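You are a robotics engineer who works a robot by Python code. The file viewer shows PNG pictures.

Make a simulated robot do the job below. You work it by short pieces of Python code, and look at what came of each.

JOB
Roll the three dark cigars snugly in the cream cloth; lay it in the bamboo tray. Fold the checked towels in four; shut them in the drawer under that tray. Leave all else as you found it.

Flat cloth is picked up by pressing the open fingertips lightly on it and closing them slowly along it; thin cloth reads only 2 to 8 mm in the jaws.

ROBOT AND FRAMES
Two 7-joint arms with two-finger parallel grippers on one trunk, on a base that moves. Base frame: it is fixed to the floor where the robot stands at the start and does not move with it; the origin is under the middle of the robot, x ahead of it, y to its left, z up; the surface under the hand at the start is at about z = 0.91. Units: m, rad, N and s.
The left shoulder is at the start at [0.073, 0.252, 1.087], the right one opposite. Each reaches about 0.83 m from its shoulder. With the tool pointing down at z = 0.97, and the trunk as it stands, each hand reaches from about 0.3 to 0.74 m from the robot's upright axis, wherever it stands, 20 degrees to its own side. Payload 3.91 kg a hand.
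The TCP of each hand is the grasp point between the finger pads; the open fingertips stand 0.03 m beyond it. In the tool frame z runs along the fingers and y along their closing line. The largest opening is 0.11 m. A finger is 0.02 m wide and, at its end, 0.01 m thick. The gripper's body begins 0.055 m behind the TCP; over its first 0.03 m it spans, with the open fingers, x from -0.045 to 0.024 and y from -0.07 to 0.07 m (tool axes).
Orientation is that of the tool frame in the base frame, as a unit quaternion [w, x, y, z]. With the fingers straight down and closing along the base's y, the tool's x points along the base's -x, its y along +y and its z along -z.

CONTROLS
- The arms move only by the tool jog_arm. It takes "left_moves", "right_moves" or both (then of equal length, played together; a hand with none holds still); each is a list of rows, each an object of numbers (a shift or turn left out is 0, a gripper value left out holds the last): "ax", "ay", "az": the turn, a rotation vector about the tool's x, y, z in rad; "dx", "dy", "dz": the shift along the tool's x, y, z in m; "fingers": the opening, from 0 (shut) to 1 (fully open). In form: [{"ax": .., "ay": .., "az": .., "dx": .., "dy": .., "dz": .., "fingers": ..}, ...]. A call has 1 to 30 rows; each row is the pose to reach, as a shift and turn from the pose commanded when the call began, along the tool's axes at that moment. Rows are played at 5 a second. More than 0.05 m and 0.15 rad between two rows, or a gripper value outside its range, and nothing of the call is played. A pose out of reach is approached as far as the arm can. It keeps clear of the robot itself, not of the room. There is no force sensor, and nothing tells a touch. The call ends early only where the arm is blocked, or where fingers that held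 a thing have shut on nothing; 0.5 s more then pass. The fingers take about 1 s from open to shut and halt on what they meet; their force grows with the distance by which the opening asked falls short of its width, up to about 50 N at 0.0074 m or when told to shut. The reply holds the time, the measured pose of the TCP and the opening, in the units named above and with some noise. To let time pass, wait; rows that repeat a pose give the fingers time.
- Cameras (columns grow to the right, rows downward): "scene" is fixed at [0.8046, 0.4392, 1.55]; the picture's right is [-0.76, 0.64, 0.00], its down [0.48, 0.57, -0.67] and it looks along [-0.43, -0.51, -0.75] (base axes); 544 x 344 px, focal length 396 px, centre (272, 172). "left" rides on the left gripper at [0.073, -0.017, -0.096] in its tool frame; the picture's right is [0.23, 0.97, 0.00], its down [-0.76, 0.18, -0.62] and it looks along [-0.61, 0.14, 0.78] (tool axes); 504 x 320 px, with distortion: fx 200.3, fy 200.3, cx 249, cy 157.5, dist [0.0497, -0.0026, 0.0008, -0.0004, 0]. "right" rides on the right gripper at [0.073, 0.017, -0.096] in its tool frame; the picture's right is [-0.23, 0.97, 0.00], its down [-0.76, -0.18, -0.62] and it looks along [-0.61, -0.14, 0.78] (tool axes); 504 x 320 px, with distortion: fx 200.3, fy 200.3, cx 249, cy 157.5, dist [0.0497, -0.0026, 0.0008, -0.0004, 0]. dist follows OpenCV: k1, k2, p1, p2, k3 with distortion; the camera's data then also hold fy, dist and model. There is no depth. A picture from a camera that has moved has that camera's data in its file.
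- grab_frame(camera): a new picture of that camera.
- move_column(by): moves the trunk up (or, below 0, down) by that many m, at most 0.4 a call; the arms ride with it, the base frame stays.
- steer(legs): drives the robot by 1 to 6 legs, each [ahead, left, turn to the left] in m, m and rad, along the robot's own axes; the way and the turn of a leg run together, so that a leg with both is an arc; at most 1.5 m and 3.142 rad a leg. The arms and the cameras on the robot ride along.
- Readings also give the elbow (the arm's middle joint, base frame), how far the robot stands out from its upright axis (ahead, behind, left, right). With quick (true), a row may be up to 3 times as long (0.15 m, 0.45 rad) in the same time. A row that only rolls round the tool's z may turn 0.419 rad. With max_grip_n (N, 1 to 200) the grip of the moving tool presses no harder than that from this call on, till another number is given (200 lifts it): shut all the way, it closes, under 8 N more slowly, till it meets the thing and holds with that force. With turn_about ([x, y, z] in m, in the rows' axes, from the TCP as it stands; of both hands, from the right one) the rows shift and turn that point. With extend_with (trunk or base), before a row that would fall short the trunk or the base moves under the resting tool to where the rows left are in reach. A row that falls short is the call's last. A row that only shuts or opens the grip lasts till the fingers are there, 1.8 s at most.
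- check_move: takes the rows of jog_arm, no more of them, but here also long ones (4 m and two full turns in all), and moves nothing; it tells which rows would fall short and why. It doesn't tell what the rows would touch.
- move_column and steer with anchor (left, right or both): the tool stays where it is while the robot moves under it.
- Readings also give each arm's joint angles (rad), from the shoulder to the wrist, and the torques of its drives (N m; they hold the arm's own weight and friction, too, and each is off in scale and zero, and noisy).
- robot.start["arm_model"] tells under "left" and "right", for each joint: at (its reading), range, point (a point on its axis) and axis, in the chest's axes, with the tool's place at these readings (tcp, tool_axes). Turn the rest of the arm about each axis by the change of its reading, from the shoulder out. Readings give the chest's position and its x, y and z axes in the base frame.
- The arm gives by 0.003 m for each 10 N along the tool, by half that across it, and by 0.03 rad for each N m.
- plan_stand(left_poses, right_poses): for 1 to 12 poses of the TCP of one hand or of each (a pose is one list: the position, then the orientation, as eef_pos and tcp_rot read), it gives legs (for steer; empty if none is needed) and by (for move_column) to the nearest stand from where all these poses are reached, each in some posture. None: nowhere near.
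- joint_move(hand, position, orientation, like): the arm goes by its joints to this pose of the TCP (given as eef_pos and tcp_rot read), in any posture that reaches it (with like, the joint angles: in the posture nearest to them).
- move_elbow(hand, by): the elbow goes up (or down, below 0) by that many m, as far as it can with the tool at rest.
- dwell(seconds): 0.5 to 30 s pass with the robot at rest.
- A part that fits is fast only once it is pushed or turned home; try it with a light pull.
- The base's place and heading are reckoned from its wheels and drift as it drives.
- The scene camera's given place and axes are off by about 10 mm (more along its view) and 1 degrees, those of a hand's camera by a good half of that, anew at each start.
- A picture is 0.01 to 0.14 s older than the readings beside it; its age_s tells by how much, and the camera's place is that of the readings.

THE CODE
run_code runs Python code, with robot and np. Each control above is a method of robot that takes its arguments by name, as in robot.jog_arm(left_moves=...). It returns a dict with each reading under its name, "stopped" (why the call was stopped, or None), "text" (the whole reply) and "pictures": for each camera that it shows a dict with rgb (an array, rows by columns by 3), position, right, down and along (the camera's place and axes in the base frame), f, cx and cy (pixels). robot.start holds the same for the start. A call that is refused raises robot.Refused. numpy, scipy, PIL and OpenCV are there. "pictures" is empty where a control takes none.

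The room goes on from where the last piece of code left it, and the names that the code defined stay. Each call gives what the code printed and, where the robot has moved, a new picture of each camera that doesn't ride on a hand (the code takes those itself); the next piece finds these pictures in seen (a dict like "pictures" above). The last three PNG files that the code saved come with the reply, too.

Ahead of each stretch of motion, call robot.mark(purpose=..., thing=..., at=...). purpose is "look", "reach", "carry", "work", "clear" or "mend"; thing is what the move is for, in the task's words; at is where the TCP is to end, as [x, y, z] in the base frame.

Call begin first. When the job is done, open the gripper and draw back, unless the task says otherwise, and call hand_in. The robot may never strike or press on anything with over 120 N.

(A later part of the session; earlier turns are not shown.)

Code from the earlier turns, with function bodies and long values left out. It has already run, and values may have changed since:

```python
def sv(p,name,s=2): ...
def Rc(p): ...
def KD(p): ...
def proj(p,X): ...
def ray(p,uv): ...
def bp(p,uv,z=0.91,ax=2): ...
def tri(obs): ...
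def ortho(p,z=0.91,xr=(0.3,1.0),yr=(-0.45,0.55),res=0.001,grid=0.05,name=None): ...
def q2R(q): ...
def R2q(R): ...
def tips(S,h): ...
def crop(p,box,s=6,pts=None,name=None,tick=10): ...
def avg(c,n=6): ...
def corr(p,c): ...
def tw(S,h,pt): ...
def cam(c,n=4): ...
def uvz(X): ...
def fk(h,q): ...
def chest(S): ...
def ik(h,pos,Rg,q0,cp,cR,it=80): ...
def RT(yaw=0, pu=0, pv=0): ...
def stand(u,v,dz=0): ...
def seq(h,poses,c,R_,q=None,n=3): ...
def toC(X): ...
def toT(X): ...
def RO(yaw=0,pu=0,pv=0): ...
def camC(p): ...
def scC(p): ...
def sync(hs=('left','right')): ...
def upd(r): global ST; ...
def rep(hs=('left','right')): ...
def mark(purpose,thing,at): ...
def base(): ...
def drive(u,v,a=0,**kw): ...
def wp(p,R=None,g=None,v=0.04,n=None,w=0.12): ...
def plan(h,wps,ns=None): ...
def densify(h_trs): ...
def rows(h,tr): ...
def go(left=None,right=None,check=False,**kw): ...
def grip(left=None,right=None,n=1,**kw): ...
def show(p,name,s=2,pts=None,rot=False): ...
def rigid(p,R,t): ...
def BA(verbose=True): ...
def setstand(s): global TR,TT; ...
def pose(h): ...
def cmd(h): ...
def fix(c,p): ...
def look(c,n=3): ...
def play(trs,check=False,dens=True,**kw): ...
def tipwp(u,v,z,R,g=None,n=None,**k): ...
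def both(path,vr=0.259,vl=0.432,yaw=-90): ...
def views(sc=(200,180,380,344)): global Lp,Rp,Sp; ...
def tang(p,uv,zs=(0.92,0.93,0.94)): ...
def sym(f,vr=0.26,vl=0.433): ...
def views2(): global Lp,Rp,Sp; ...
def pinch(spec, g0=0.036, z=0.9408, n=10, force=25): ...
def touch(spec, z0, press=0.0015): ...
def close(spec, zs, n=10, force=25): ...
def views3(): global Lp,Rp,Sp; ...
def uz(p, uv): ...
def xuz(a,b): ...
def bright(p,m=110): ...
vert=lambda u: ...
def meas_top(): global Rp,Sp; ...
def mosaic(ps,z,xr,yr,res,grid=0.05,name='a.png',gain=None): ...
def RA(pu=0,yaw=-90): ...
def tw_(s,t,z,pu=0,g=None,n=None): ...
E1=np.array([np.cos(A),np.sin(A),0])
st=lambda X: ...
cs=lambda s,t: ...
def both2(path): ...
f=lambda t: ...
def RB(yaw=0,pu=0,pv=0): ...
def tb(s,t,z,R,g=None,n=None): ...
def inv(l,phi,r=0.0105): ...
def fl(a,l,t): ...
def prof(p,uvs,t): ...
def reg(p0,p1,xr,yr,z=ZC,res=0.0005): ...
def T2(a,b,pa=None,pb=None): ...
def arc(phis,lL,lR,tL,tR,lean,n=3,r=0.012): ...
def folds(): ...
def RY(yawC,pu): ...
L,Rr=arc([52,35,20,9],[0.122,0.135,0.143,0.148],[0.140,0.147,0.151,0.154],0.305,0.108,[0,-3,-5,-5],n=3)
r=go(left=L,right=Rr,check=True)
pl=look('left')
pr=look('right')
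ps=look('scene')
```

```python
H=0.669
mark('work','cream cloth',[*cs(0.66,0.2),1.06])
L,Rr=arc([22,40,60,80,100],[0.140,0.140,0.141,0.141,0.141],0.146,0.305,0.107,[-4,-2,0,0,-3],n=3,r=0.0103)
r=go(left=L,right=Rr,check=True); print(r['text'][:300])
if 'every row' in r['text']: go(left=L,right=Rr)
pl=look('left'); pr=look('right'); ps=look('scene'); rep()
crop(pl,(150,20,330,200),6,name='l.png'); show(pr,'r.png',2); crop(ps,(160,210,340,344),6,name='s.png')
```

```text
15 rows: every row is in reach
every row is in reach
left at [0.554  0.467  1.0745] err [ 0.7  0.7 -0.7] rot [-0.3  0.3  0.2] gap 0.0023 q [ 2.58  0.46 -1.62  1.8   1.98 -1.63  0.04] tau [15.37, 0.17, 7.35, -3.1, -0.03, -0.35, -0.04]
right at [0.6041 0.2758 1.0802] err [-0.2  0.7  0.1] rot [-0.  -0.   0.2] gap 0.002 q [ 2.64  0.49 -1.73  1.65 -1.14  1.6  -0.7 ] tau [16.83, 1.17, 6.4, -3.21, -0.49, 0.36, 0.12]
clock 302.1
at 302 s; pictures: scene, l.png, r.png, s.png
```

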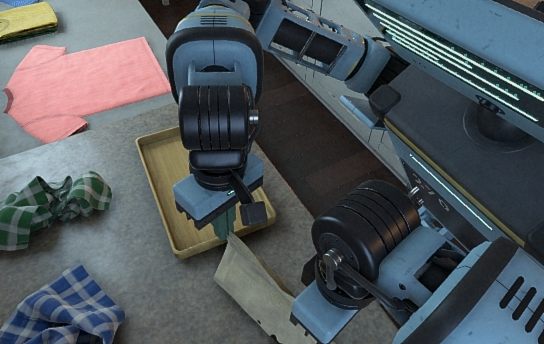

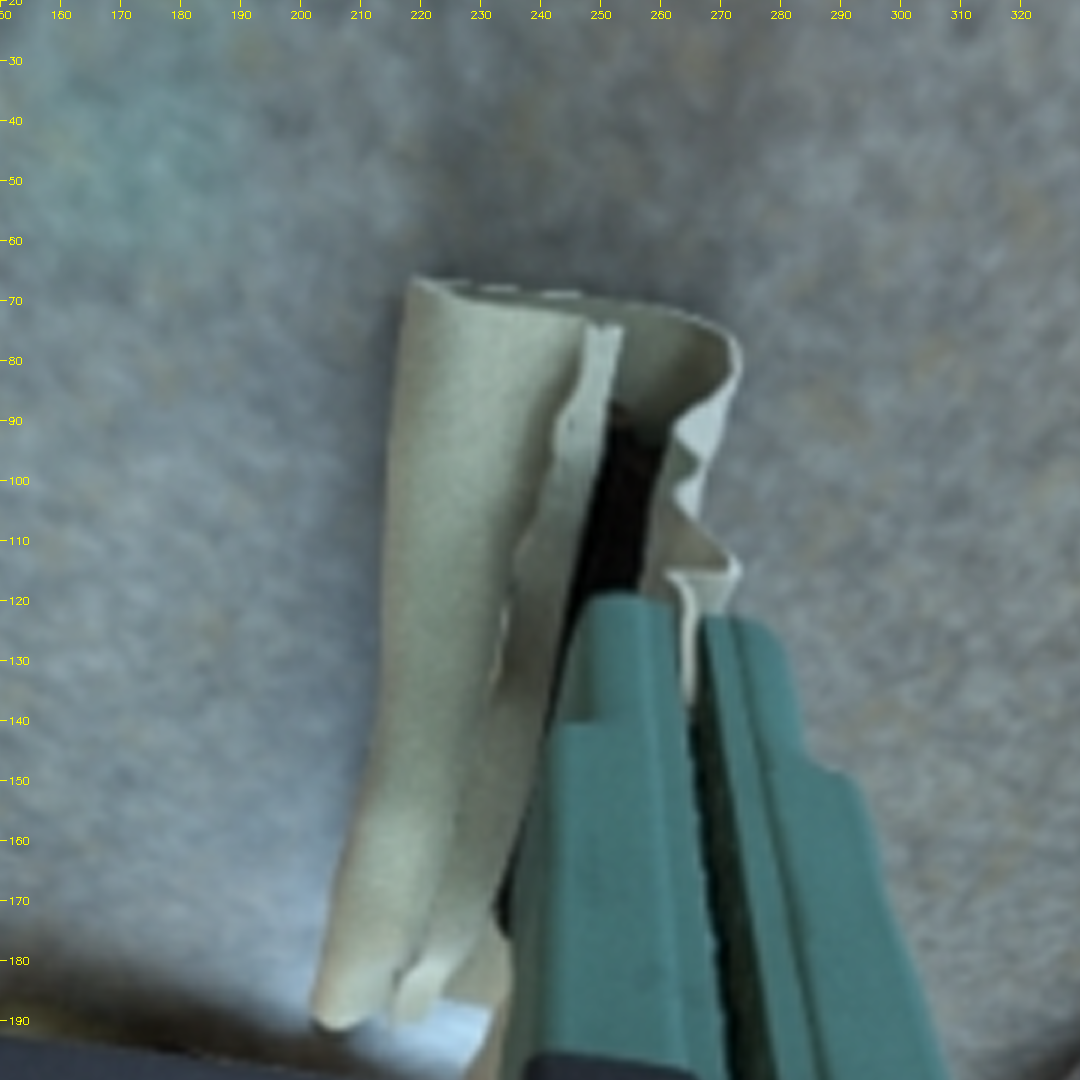

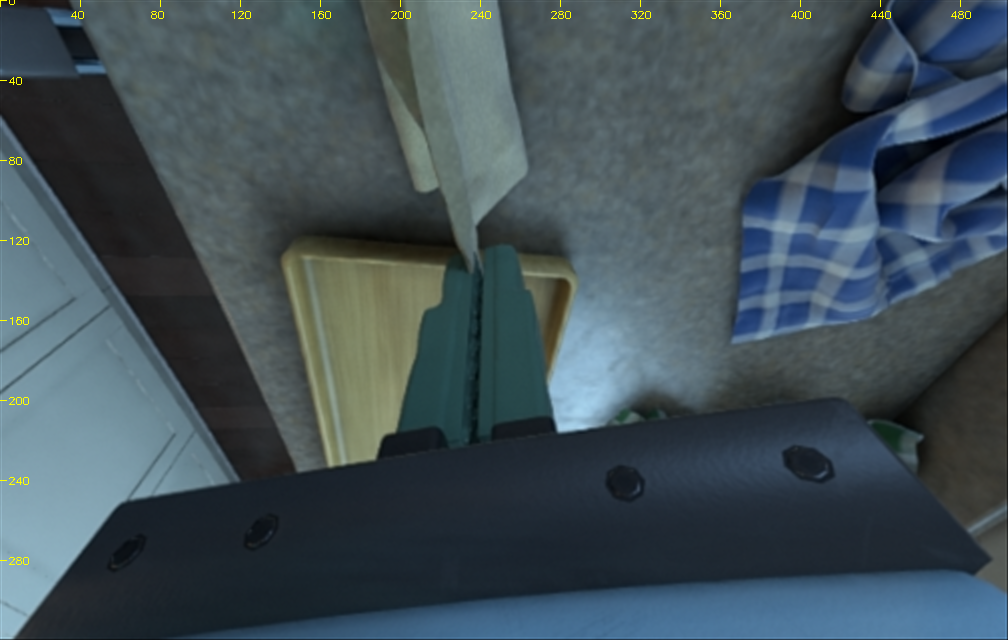

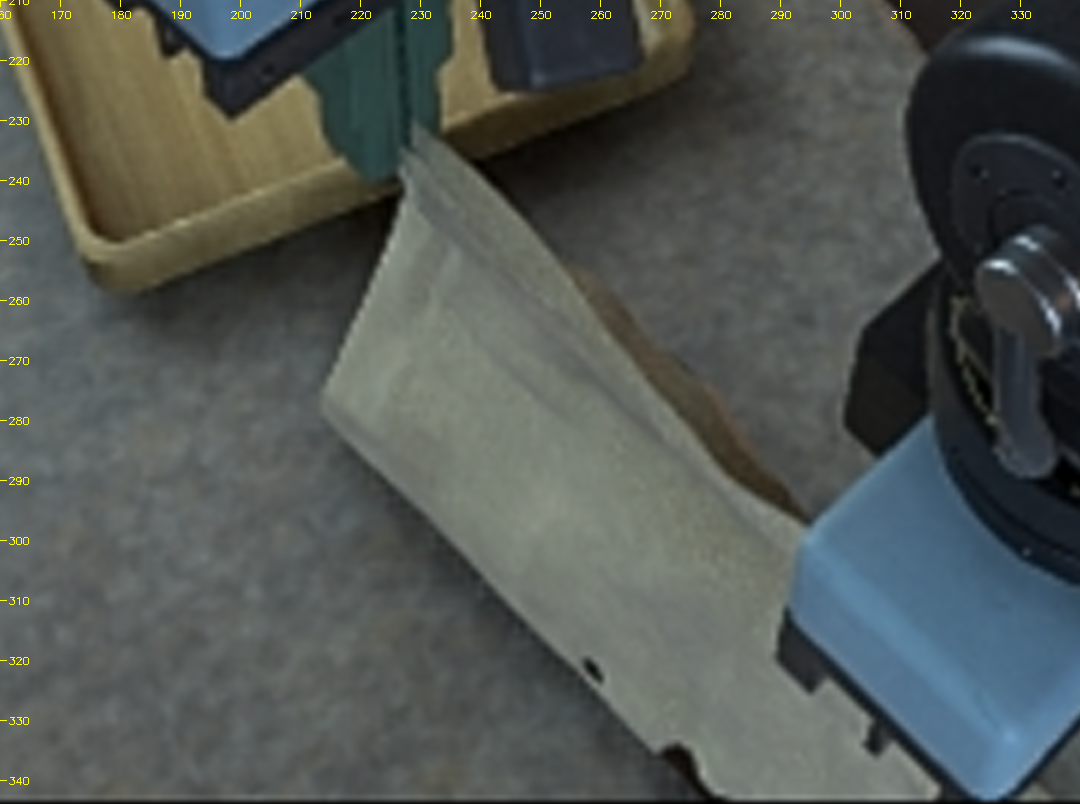

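```python
print('rear L',st(bp(pl,[[218,67],[214,110],[212,145],[202,190]],0.921)),'front L',st(bp(pl,[[273,78]],0.92)))
print('flap fold',st(bp(pl,[[253,75],[248,105],[242,140],[232,170]],0.932)))
print('front S',st(bp(ps,[[214,279],[240,306],[268,336]],0.92)))
print('R',st(bp(pr,[[263,85],[250,0]],0.921)),st(bp(pr,[[208,95],[181,0]],0.921)))
crop(ps,(235,300,300,344),16,name='s.png')
```

```text
rear L [[0.6184, 0.3083], [0.6197, 0.2541], [0.6231, 0.1967], [0.6163, 0.0932]] front L [[0.6848, 0.3094]]
flap fold [[0.6585, 0.3113], [0.6607, 0.2749], [0.6639, 0.2214], [0.6597, 0.1613]]
front S [[0.6829, 0.0973], [0.6828, 0.1633], [0.6837, 0.2291]]
R [[0.6831, 0.095], [0.6847, 0.1767]] [[0.6137, 0.0993], [0.6207, 0.1906]]
at 302 s; pictures: s.png
```

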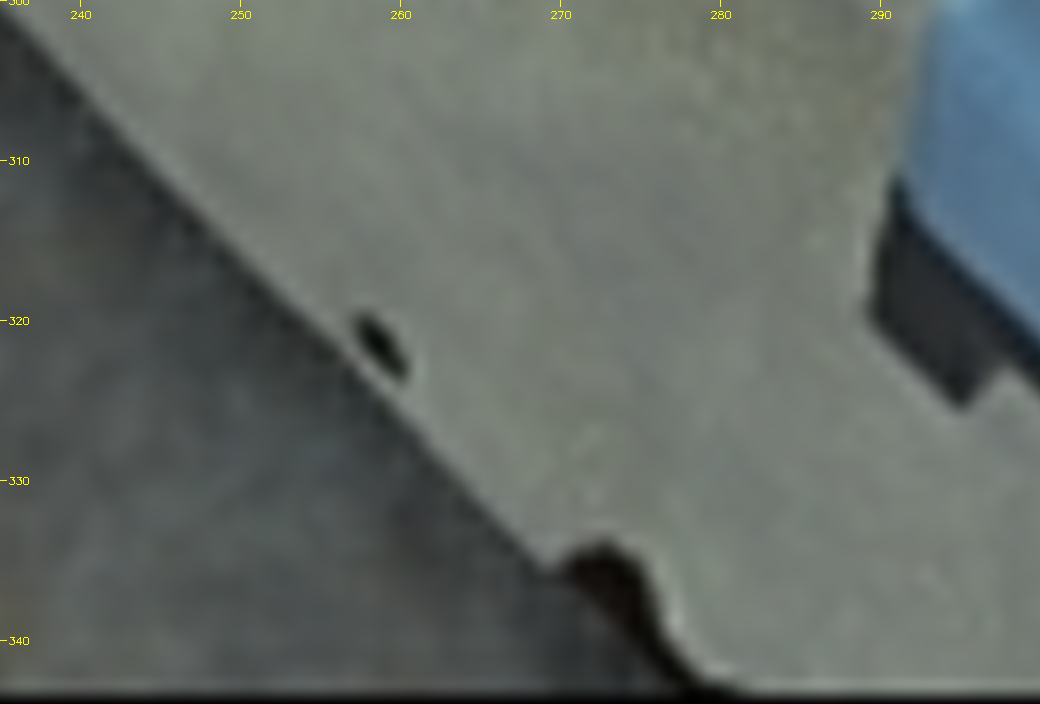

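```python
mark('work','cream cloth',[*cs(0.55,0.2),0.96])
L,Rr=arc([118,136,153,168],0.140,0.144,0.305,0.107,[-10,-18,-24,-22],n=3,r=0.0105)
L[-1]=tb(*( (inv(0.140,168,0.0105)[0],0.305,inv(0.140,168,0.0105)[1]) ),RB(0,-32),0,3)
r=go(left=L,right=Rr,check=True); print(r['text'][:400])
if 'every row' in r['text']: go(left=L,right=Rr)
pl=look('left'); pr=look('right'); ps=look('scene'); rep()
crop(pl,(190,20,390,200),6,name='l.png'); show(pr,'r.png',2); crop(ps,(190,210,370,344),6,name='s.png')
```

```text
12 rows: left hand would fall short: row 12 (row 12: the arm would meet the robot's body; short by 0.007 m and 0.035 rad; the last pose is in reach with the trunk moved by -0.05 m; with extend_with the robot looks for a place from which the rows are in reach)
left hand would fall short: row 12 (row 12: the arm would meet the robot's body; short by 0.007 m and 0.035 rad; the last pose is in reach with the trunk moved by -0.05 m; with extend_with the robot looks for a place from which the rows are in reach)
left at [0.554  0.467  1.0745] err [ 0.7  0.7 -0.7] rot [-0.3  0.3  0.2] gap 0.0023 q [ 2.58  0.46 -1.62  1.8   1.98 -1.63  0.04] tau [15.37, 0.17, 7.35, -3.1, -0.03, -0.35, -0.04]
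right at [0.6041 0.2758 1.0802] err [-0.2  0.7  0.1] rot [-0.  -0.   0.2] gap 0.002 q [ 2.64  0.49 -1.73  1.65 -1.14  1.6  -0.7 ] tau [16.83, 1.17, 6.4, -3.21, -0.49, 0.36, 0.12]
clock 302.1
at 302 s; pictures: scene, l.png, r.png, s.png
```

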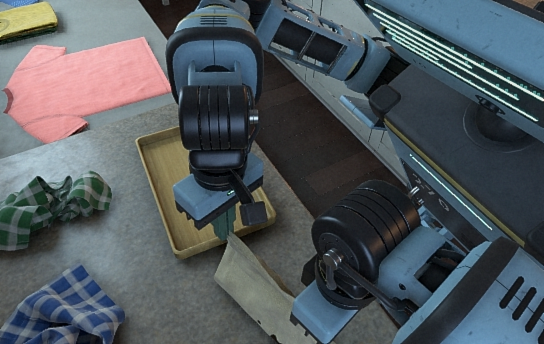

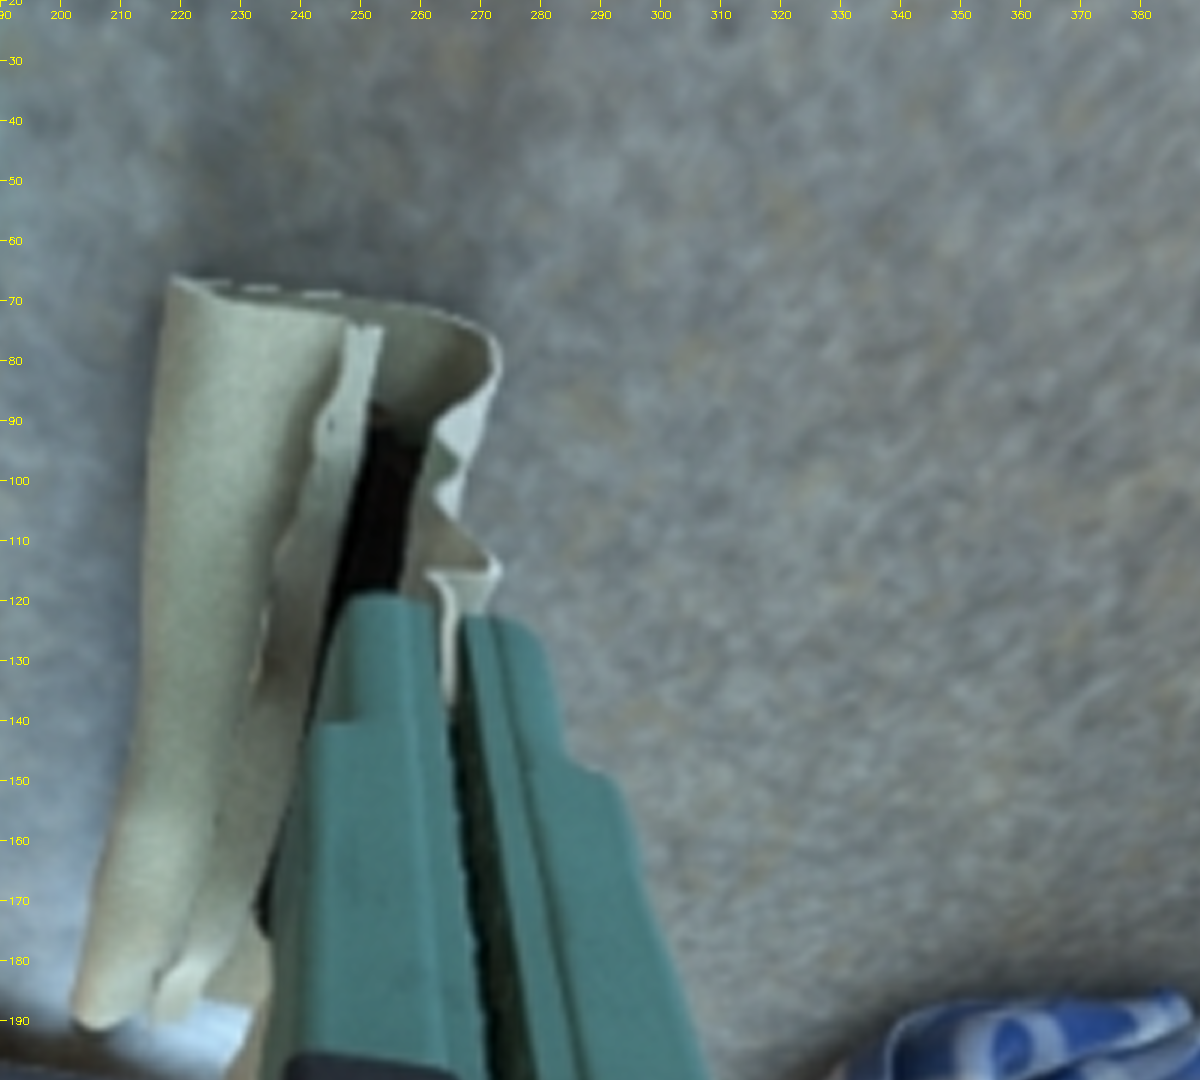

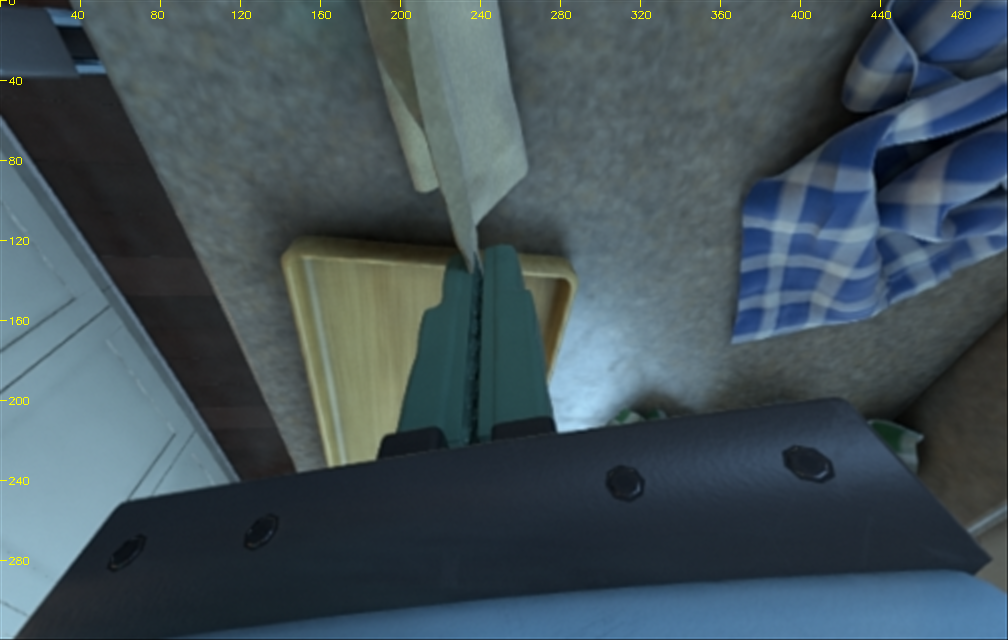

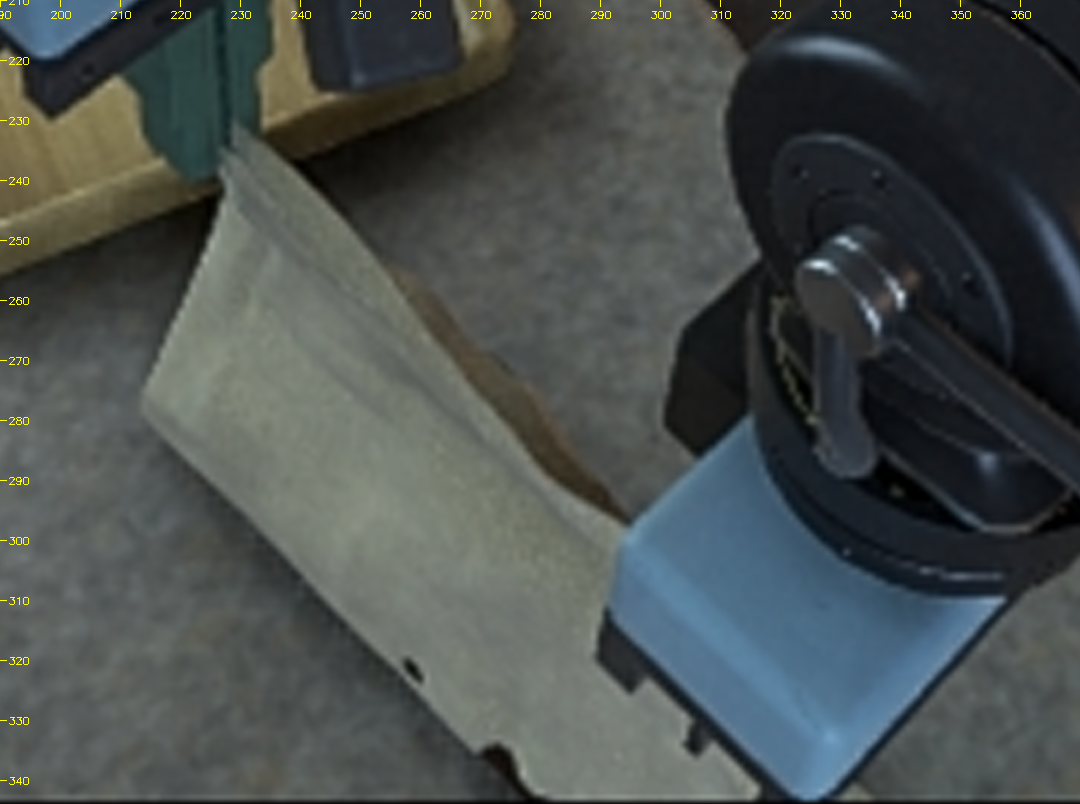

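```python
L,Rr=arc([118,136,153,168],0.140,0.144,0.305,0.107,[-8,-14,-19,-20],n=3,r=0.0105)
L.append(tb(0.561,0.305,0.932,RB(0,-20),0,3)); Rr.append(tb(0.557,0.107,0.932,RB(0,-18),0,3))
r=go(left=L,right=Rr,check=True); print(r['text'][:400])
if 'every row' in r['text']: go(left=L,right=Rr)
pl=look('left'); pr=look('right'); ps=look('scene'); rep()
crop(pl,(190,20,390,200),6,name='l.png'); show(pr,'r.png',2); crop(ps,(190,210,370,344),6,name='s.png')
```

```text
15 rows: every row is in reach
every row is in reach
left at [0.4517 0.439  0.961 ] err [0.2 0.3 0.8] rot [-0.2  0.6 -0.1] gap 0.0023 q [ 2.53  0.31 -1.73  2.33  1.58 -1.49  0.68] tau [12.78, 0.55, 5.31, -1.2, 0.16, -0.6, -0.03]
right at [0.5004 0.2474 0.9608] err [-0.1  0.5  0.3] rot [0.4 0.1 0.1] gap 0.002 q [ 2.54  0.77 -1.81  2.39 -1.62  1.31 -0.2 ] tau [11.97, 0.03, 5.95, -1.75, -0.54, 0.79, 0.02]
clock 305.8
at 306 s; pictures: scene, l.png, r.png, s.png
```

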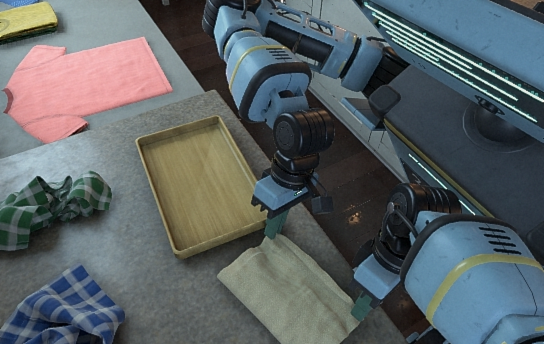

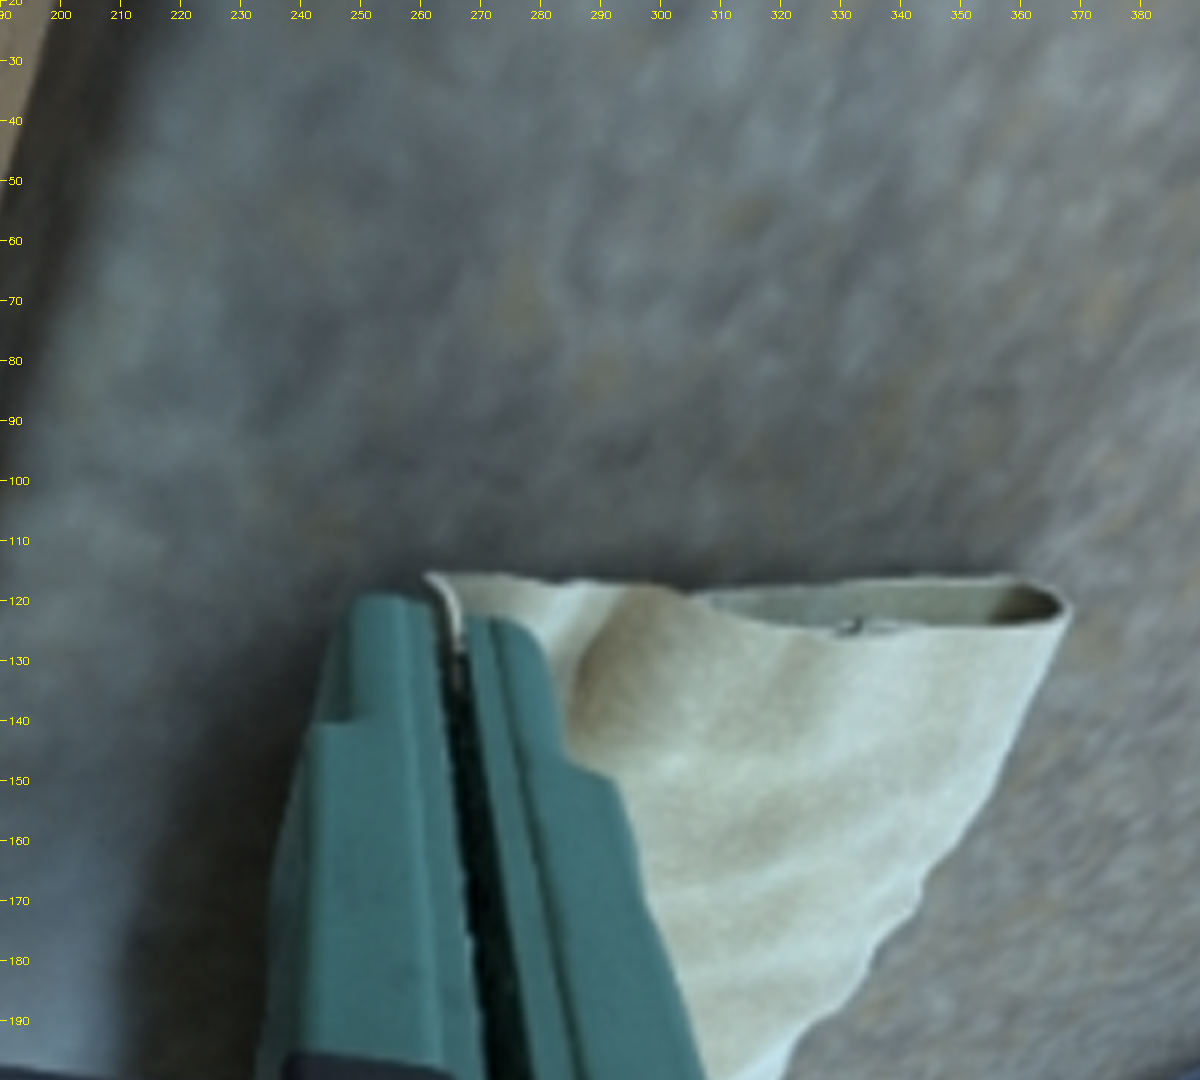

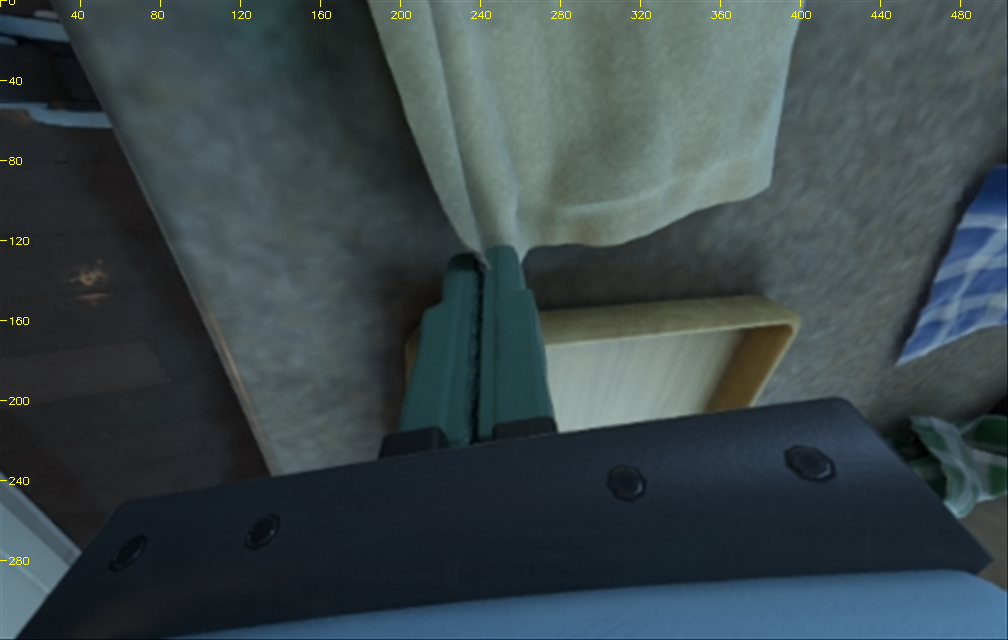

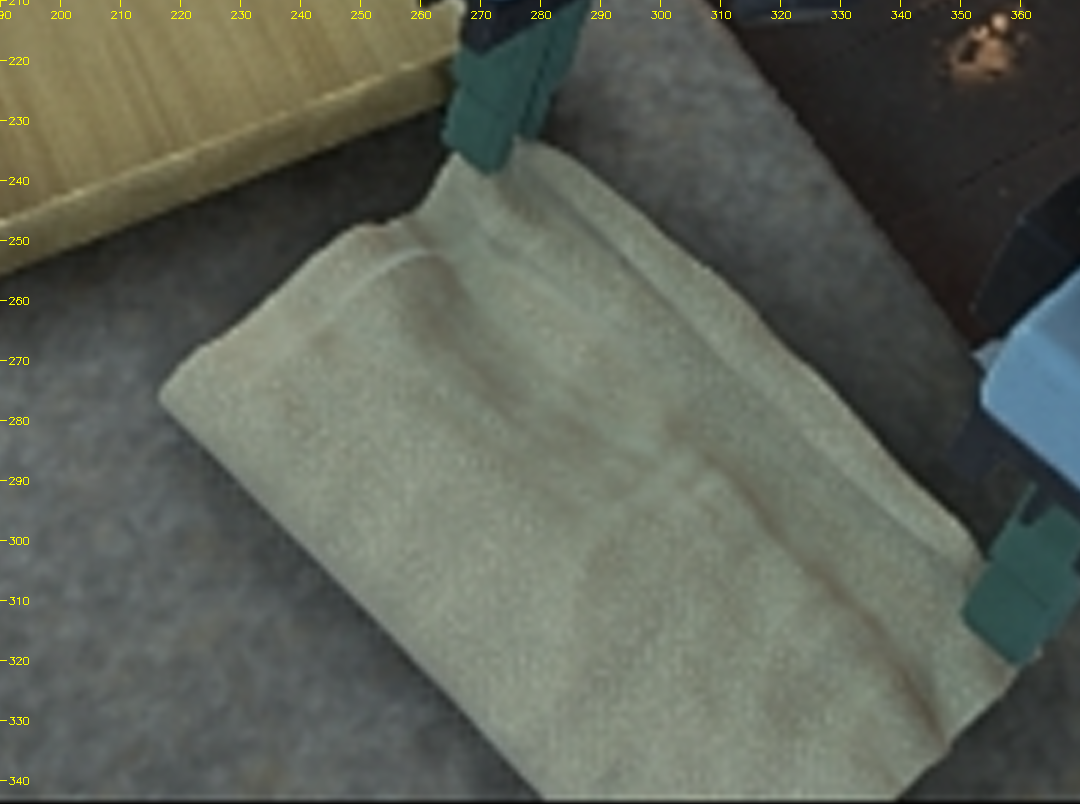

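```python
mark('reach','cream cloth roll',[*cs(0.64,0.213),0.98])
L=[tb(0.561,0.305,0.934,RB(0,-20),0.016,3),tb(0.558,0.31,0.965,RB(0,-12),0.02,2),wp([0.50,0.58,1.07],RO(-62,0,0),0.03,n=4),wp([0.55,0.66,1.12],RO(-40,0,0),0.035,n=3)]
Rr=[tb(0.557,0.107,0.934,RB(0,-18),0.016,3),tb(0.557,0.107,0.965,RB(0,-10),0.025,2),tb(0.61,0.16,0.98,RB(0,0),0.07,4),tb(0.64,0.213,0.96,RB(0,0),0.09,3)]
r=go(left=L,right=Rr,check=True); print(r['text'][:400])
if 'every row' in r['text']: go(left=L,right=Rr)
pl=look('left'); pr=look('right'); ps=look('scene'); rep()
show(pl,'l.png',2); show(pr,'r.png',2); crop(ps,(190,210,370,344),6,name='s.png')
```

```text
13 rows: every row is in reach
every row is in reach
left at [0.5497 0.6614 1.1195] err [-0.3  1.4 -0.5] rot [-0.2  0.3  0.1] gap 0.0339 q [ 2.67  0.92 -1.62  1.83  2.02 -1.87  0.26] tau [14.03, -4.41, 6.98, -2.94, -0.13, 0.01, 0.0]
right at [0.5615 0.3729 0.9897] err [-0.3 -0.5 -0.3] rot [0.1 0.2 0.1] gap 0.0896 q [ 2.48  0.28 -1.74  1.72 -1.22  1.46 -0.44] tau [17.28, 1.73, 7.34, -2.5, -0.01, 0.07, 0.07]
clock 309.2
at 309 s; pictures: scene, l.png, r.png, s.png
```

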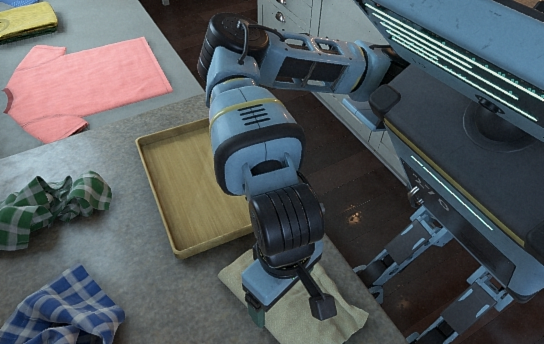

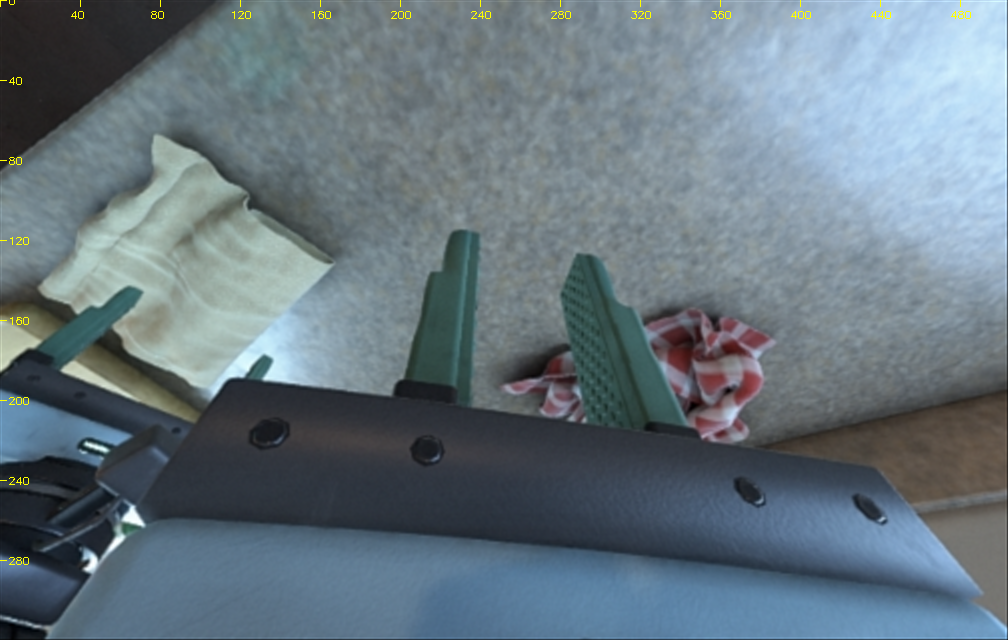

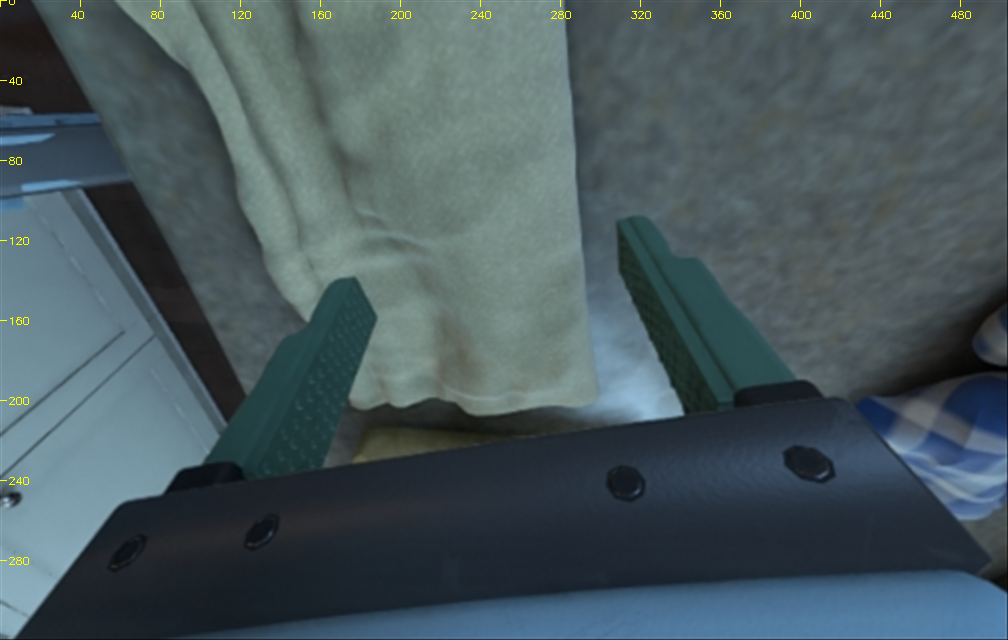

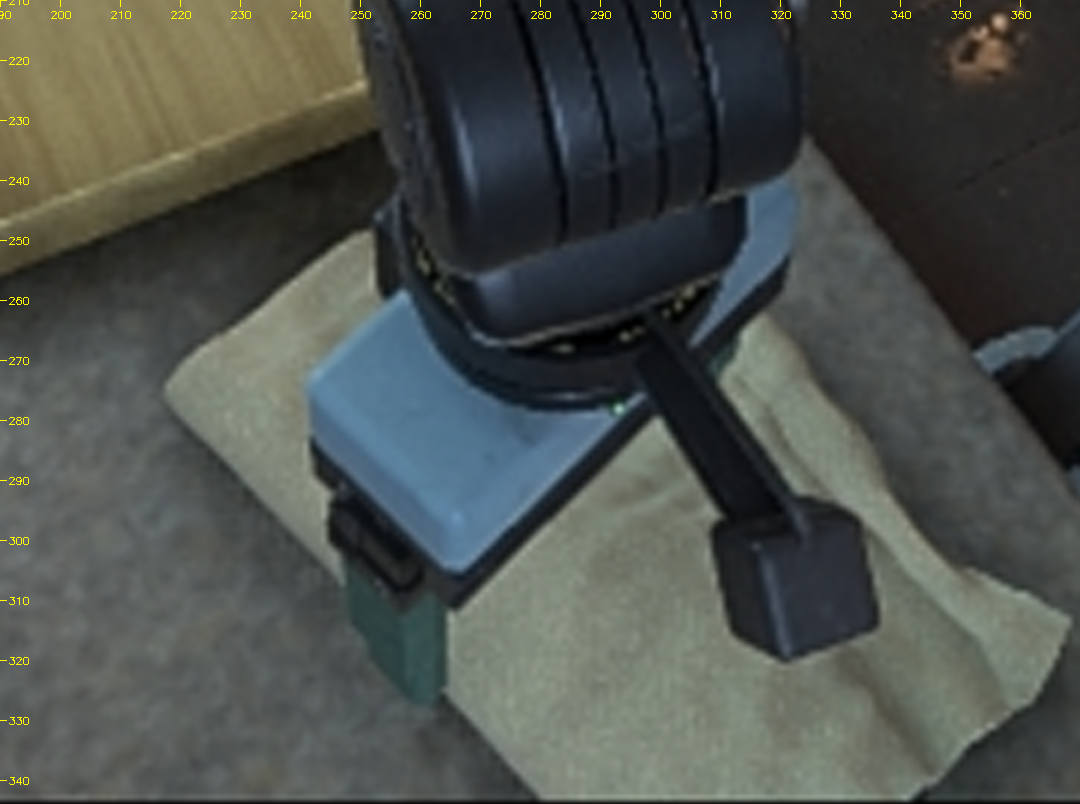

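```python
print('front',st(bp(pr,[[299,200],[290,100],[283,0]],0.921)),'rear',st(bp(pr,[[215,185],[172,95],[150,0]],0.923)))
R0=RB(0.5,0)
go(right=[tb(0.646,0.213,0.94,R0,0.074,2),tb(0.646,0.213,0.9165,R0,0.074,4)])
go(right=[tb(0.646,0.213,0.9165,R0,0.05,4),tb(0.646,0.213,0.9165,R0,0.0,2)],max_grip_n=8); rep(['right'])
pr=look('right'); show(pr,'s.png',2)
mark('carry','cream cloth roll',[0.567,0.056,0.96])
go(right=[tb(0.646,0.213,0.94,R0,0.0,8)],max_grip_n=8); rep(['right'])
pl=look('left'); pr=look('right')
crop(pl,(10,50,190,210),6,name='l.png'); show(pr,'r.png',2)
```

```text
front [[0.6765, 0.0877], [0.6781, 0.2156], [0.6795, 0.2797]] rear [[0.5873, 0.1371], [0.5873, 0.2412], [0.6014, 0.2967]]
right at [0.5675 0.3754 0.9464] err [-0.   0.4 -0.1] rot [0.1 0.2 0.1] gap 0.0577 q [ 2.43  0.26 -1.8   1.72 -1.28  1.39 -0.44] tau [16.93, 0.65, 7.19, -2.19, 0.02, 0.26, 0.03]
clock 312.8
right at [0.5672 0.3748 0.9706] err [-0.3 -0.1  0.6] rot [ 0.1  0.2 -0. ] gap 0.036 q [ 2.46  0.27 -1.76  1.71 -1.24  1.43 -0.46] tau [17.37, 1.46, 7.86, -2.81, 0.04, 0.33, -0.01]
clock 314.8
at 316 s; pictures: scene, s.png, l.png, r.png
```

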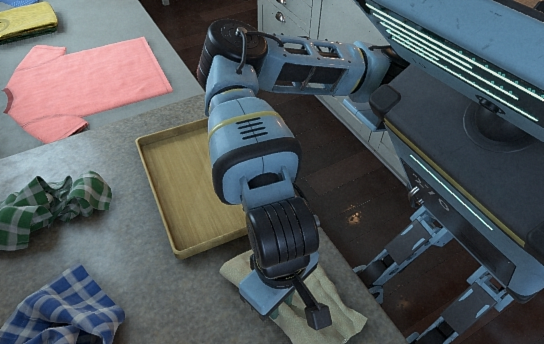

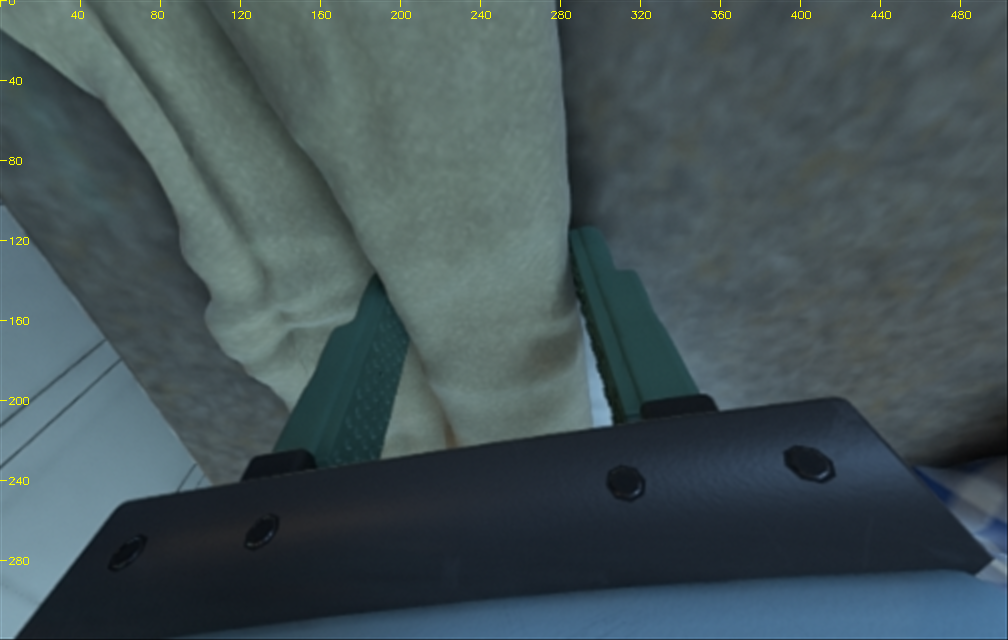

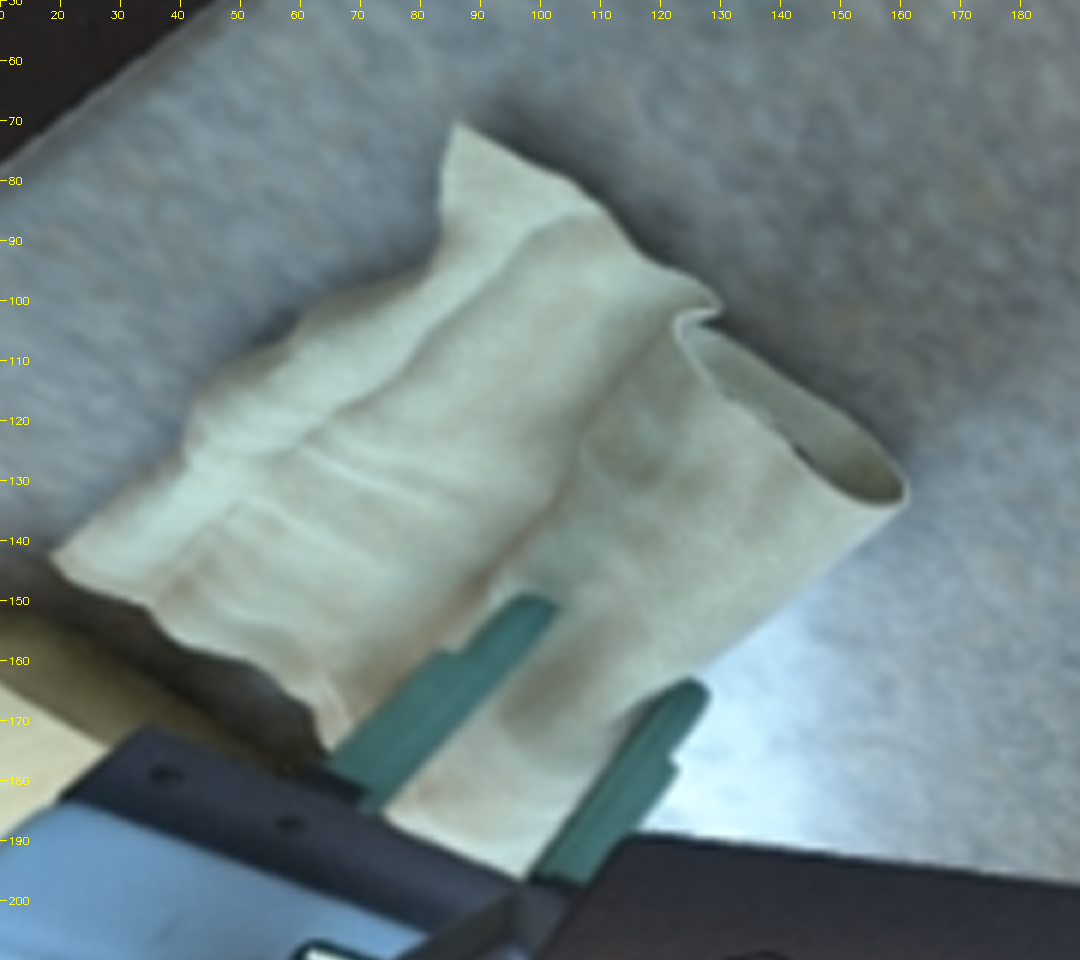

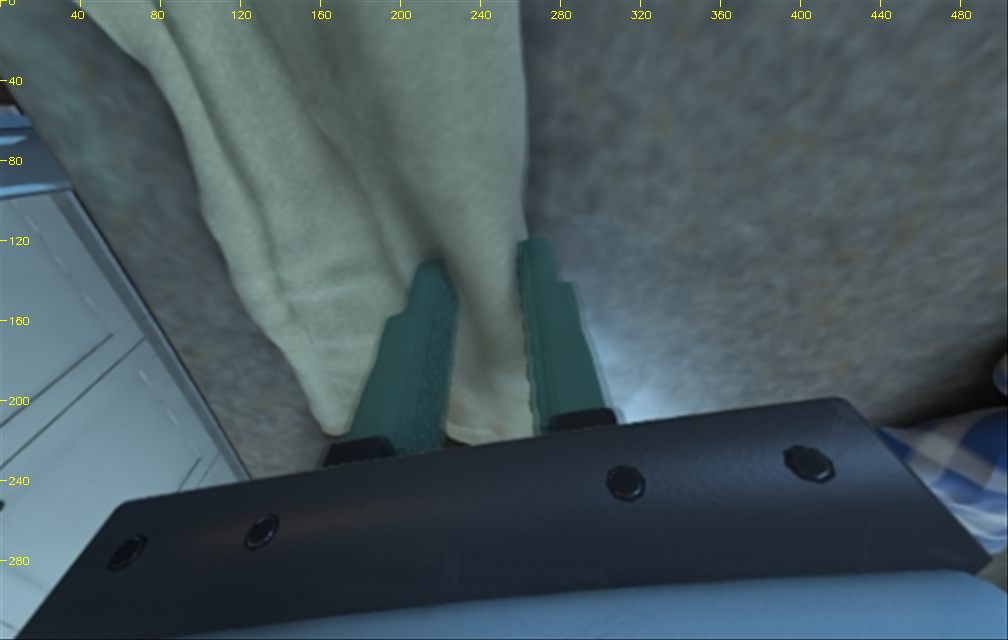

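```python
pl=look('left'); pr=look('right'); ps=look('scene'); rep(['right'])
print(robot.grab_frame(camera='right').keys())
crop(pl,(10,50,190,210),6,name='l.png'); show(pr,'r.png',2); crop(ps,(190,210,370,344),6,name='s.png')
```

```text
right at [0.5672 0.3748 0.9706] err [-0.3 -0.1  0.6] rot [ 0.1  0.2 -0. ] gap 0.036 q [ 2.46  0.27 -1.76  1.71 -1.24  1.43 -0.46] tau [17.37, 1.46, 7.86, -2.81, 0.04, 0.33, -0.01]
clock 314.8
dict_keys(['stopped', 'text', 'taken', 'pictures'])
at 316 s; pictures: l.png, r.png, s.png
```

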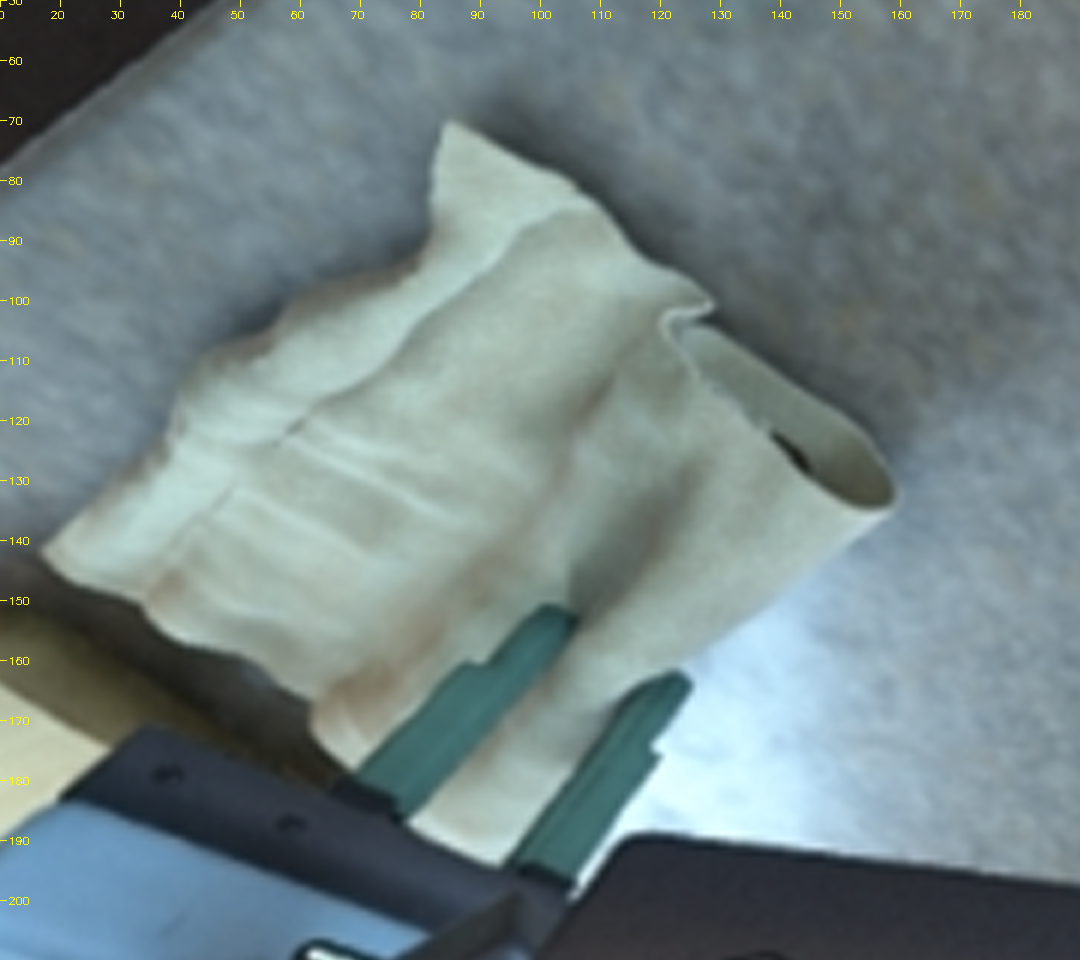

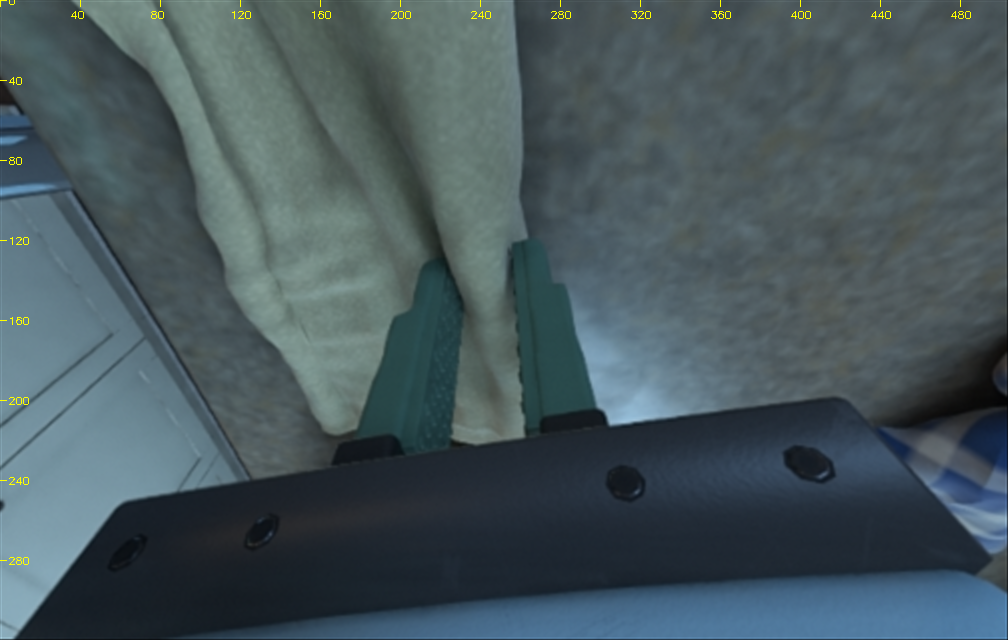

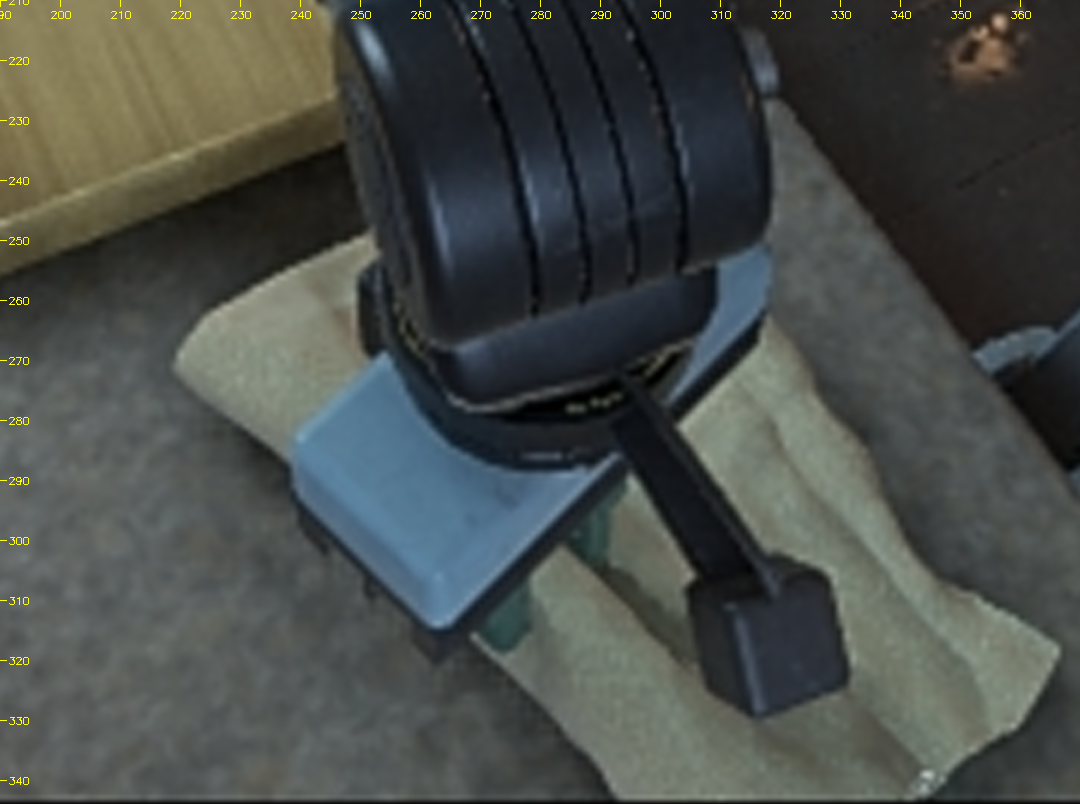

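```python
mark('look','cream cloth roll',[*cs(0.645,0.40),0.96])
RLk=RB(0,0,38)
L=[wp([*cs(0.655,0.43),1.02],RB(15,0,20),0.06,n=4),wp([*cs(0.645,0.385),0.955],RLk,0.075,n=4)]
r=go(left=L,check=True); print(r['text'][:400])
if 'every row' in r['text']: go(left=L)
rep(); pl=look('left',6); print(pl['position'] if 'position' in pl else pl.keys())
show(pl,'s.png',2)
c=proj(pl,np.array([[*cs(0.645,0.30),0.93]]))[0]; print(c)
crop(pl,(int(c[0])-70,int(c[1])-45,int(c[0])+70,int(c[1])+45),8,name='l.png')
```

```text
8 rows: every row is in reach
every row is in reach
left at [0.5211 0.5416 0.9548] err [-0.4  0.9 -0.2] rot [-0.2  0.1  0.3] gap 0.0748 q [ 2.19  1.13 -1.62  2.29  1.73 -0.91 -0.18] tau [12.36, -1.27, 7.47, -0.58, 0.15, 0.64, -0.01]
right at [0.5673 0.3748 0.9701] err [-0.2 -0.1  0.1] rot [ 0.1  0.2 -0. ] gap 0.0206 q [ 2.46  0.27 -1.76  1.71 -1.24  1.43 -0.46] tau [17.03, 1.16, 7.58, -2.69, 0.03, 0.26, 0.1]
clock 318.0
[0.4646 0.6472 0.9842]
[246.0932 152.8175]
at 318 s; pictures: scene, s.png, l.png
```

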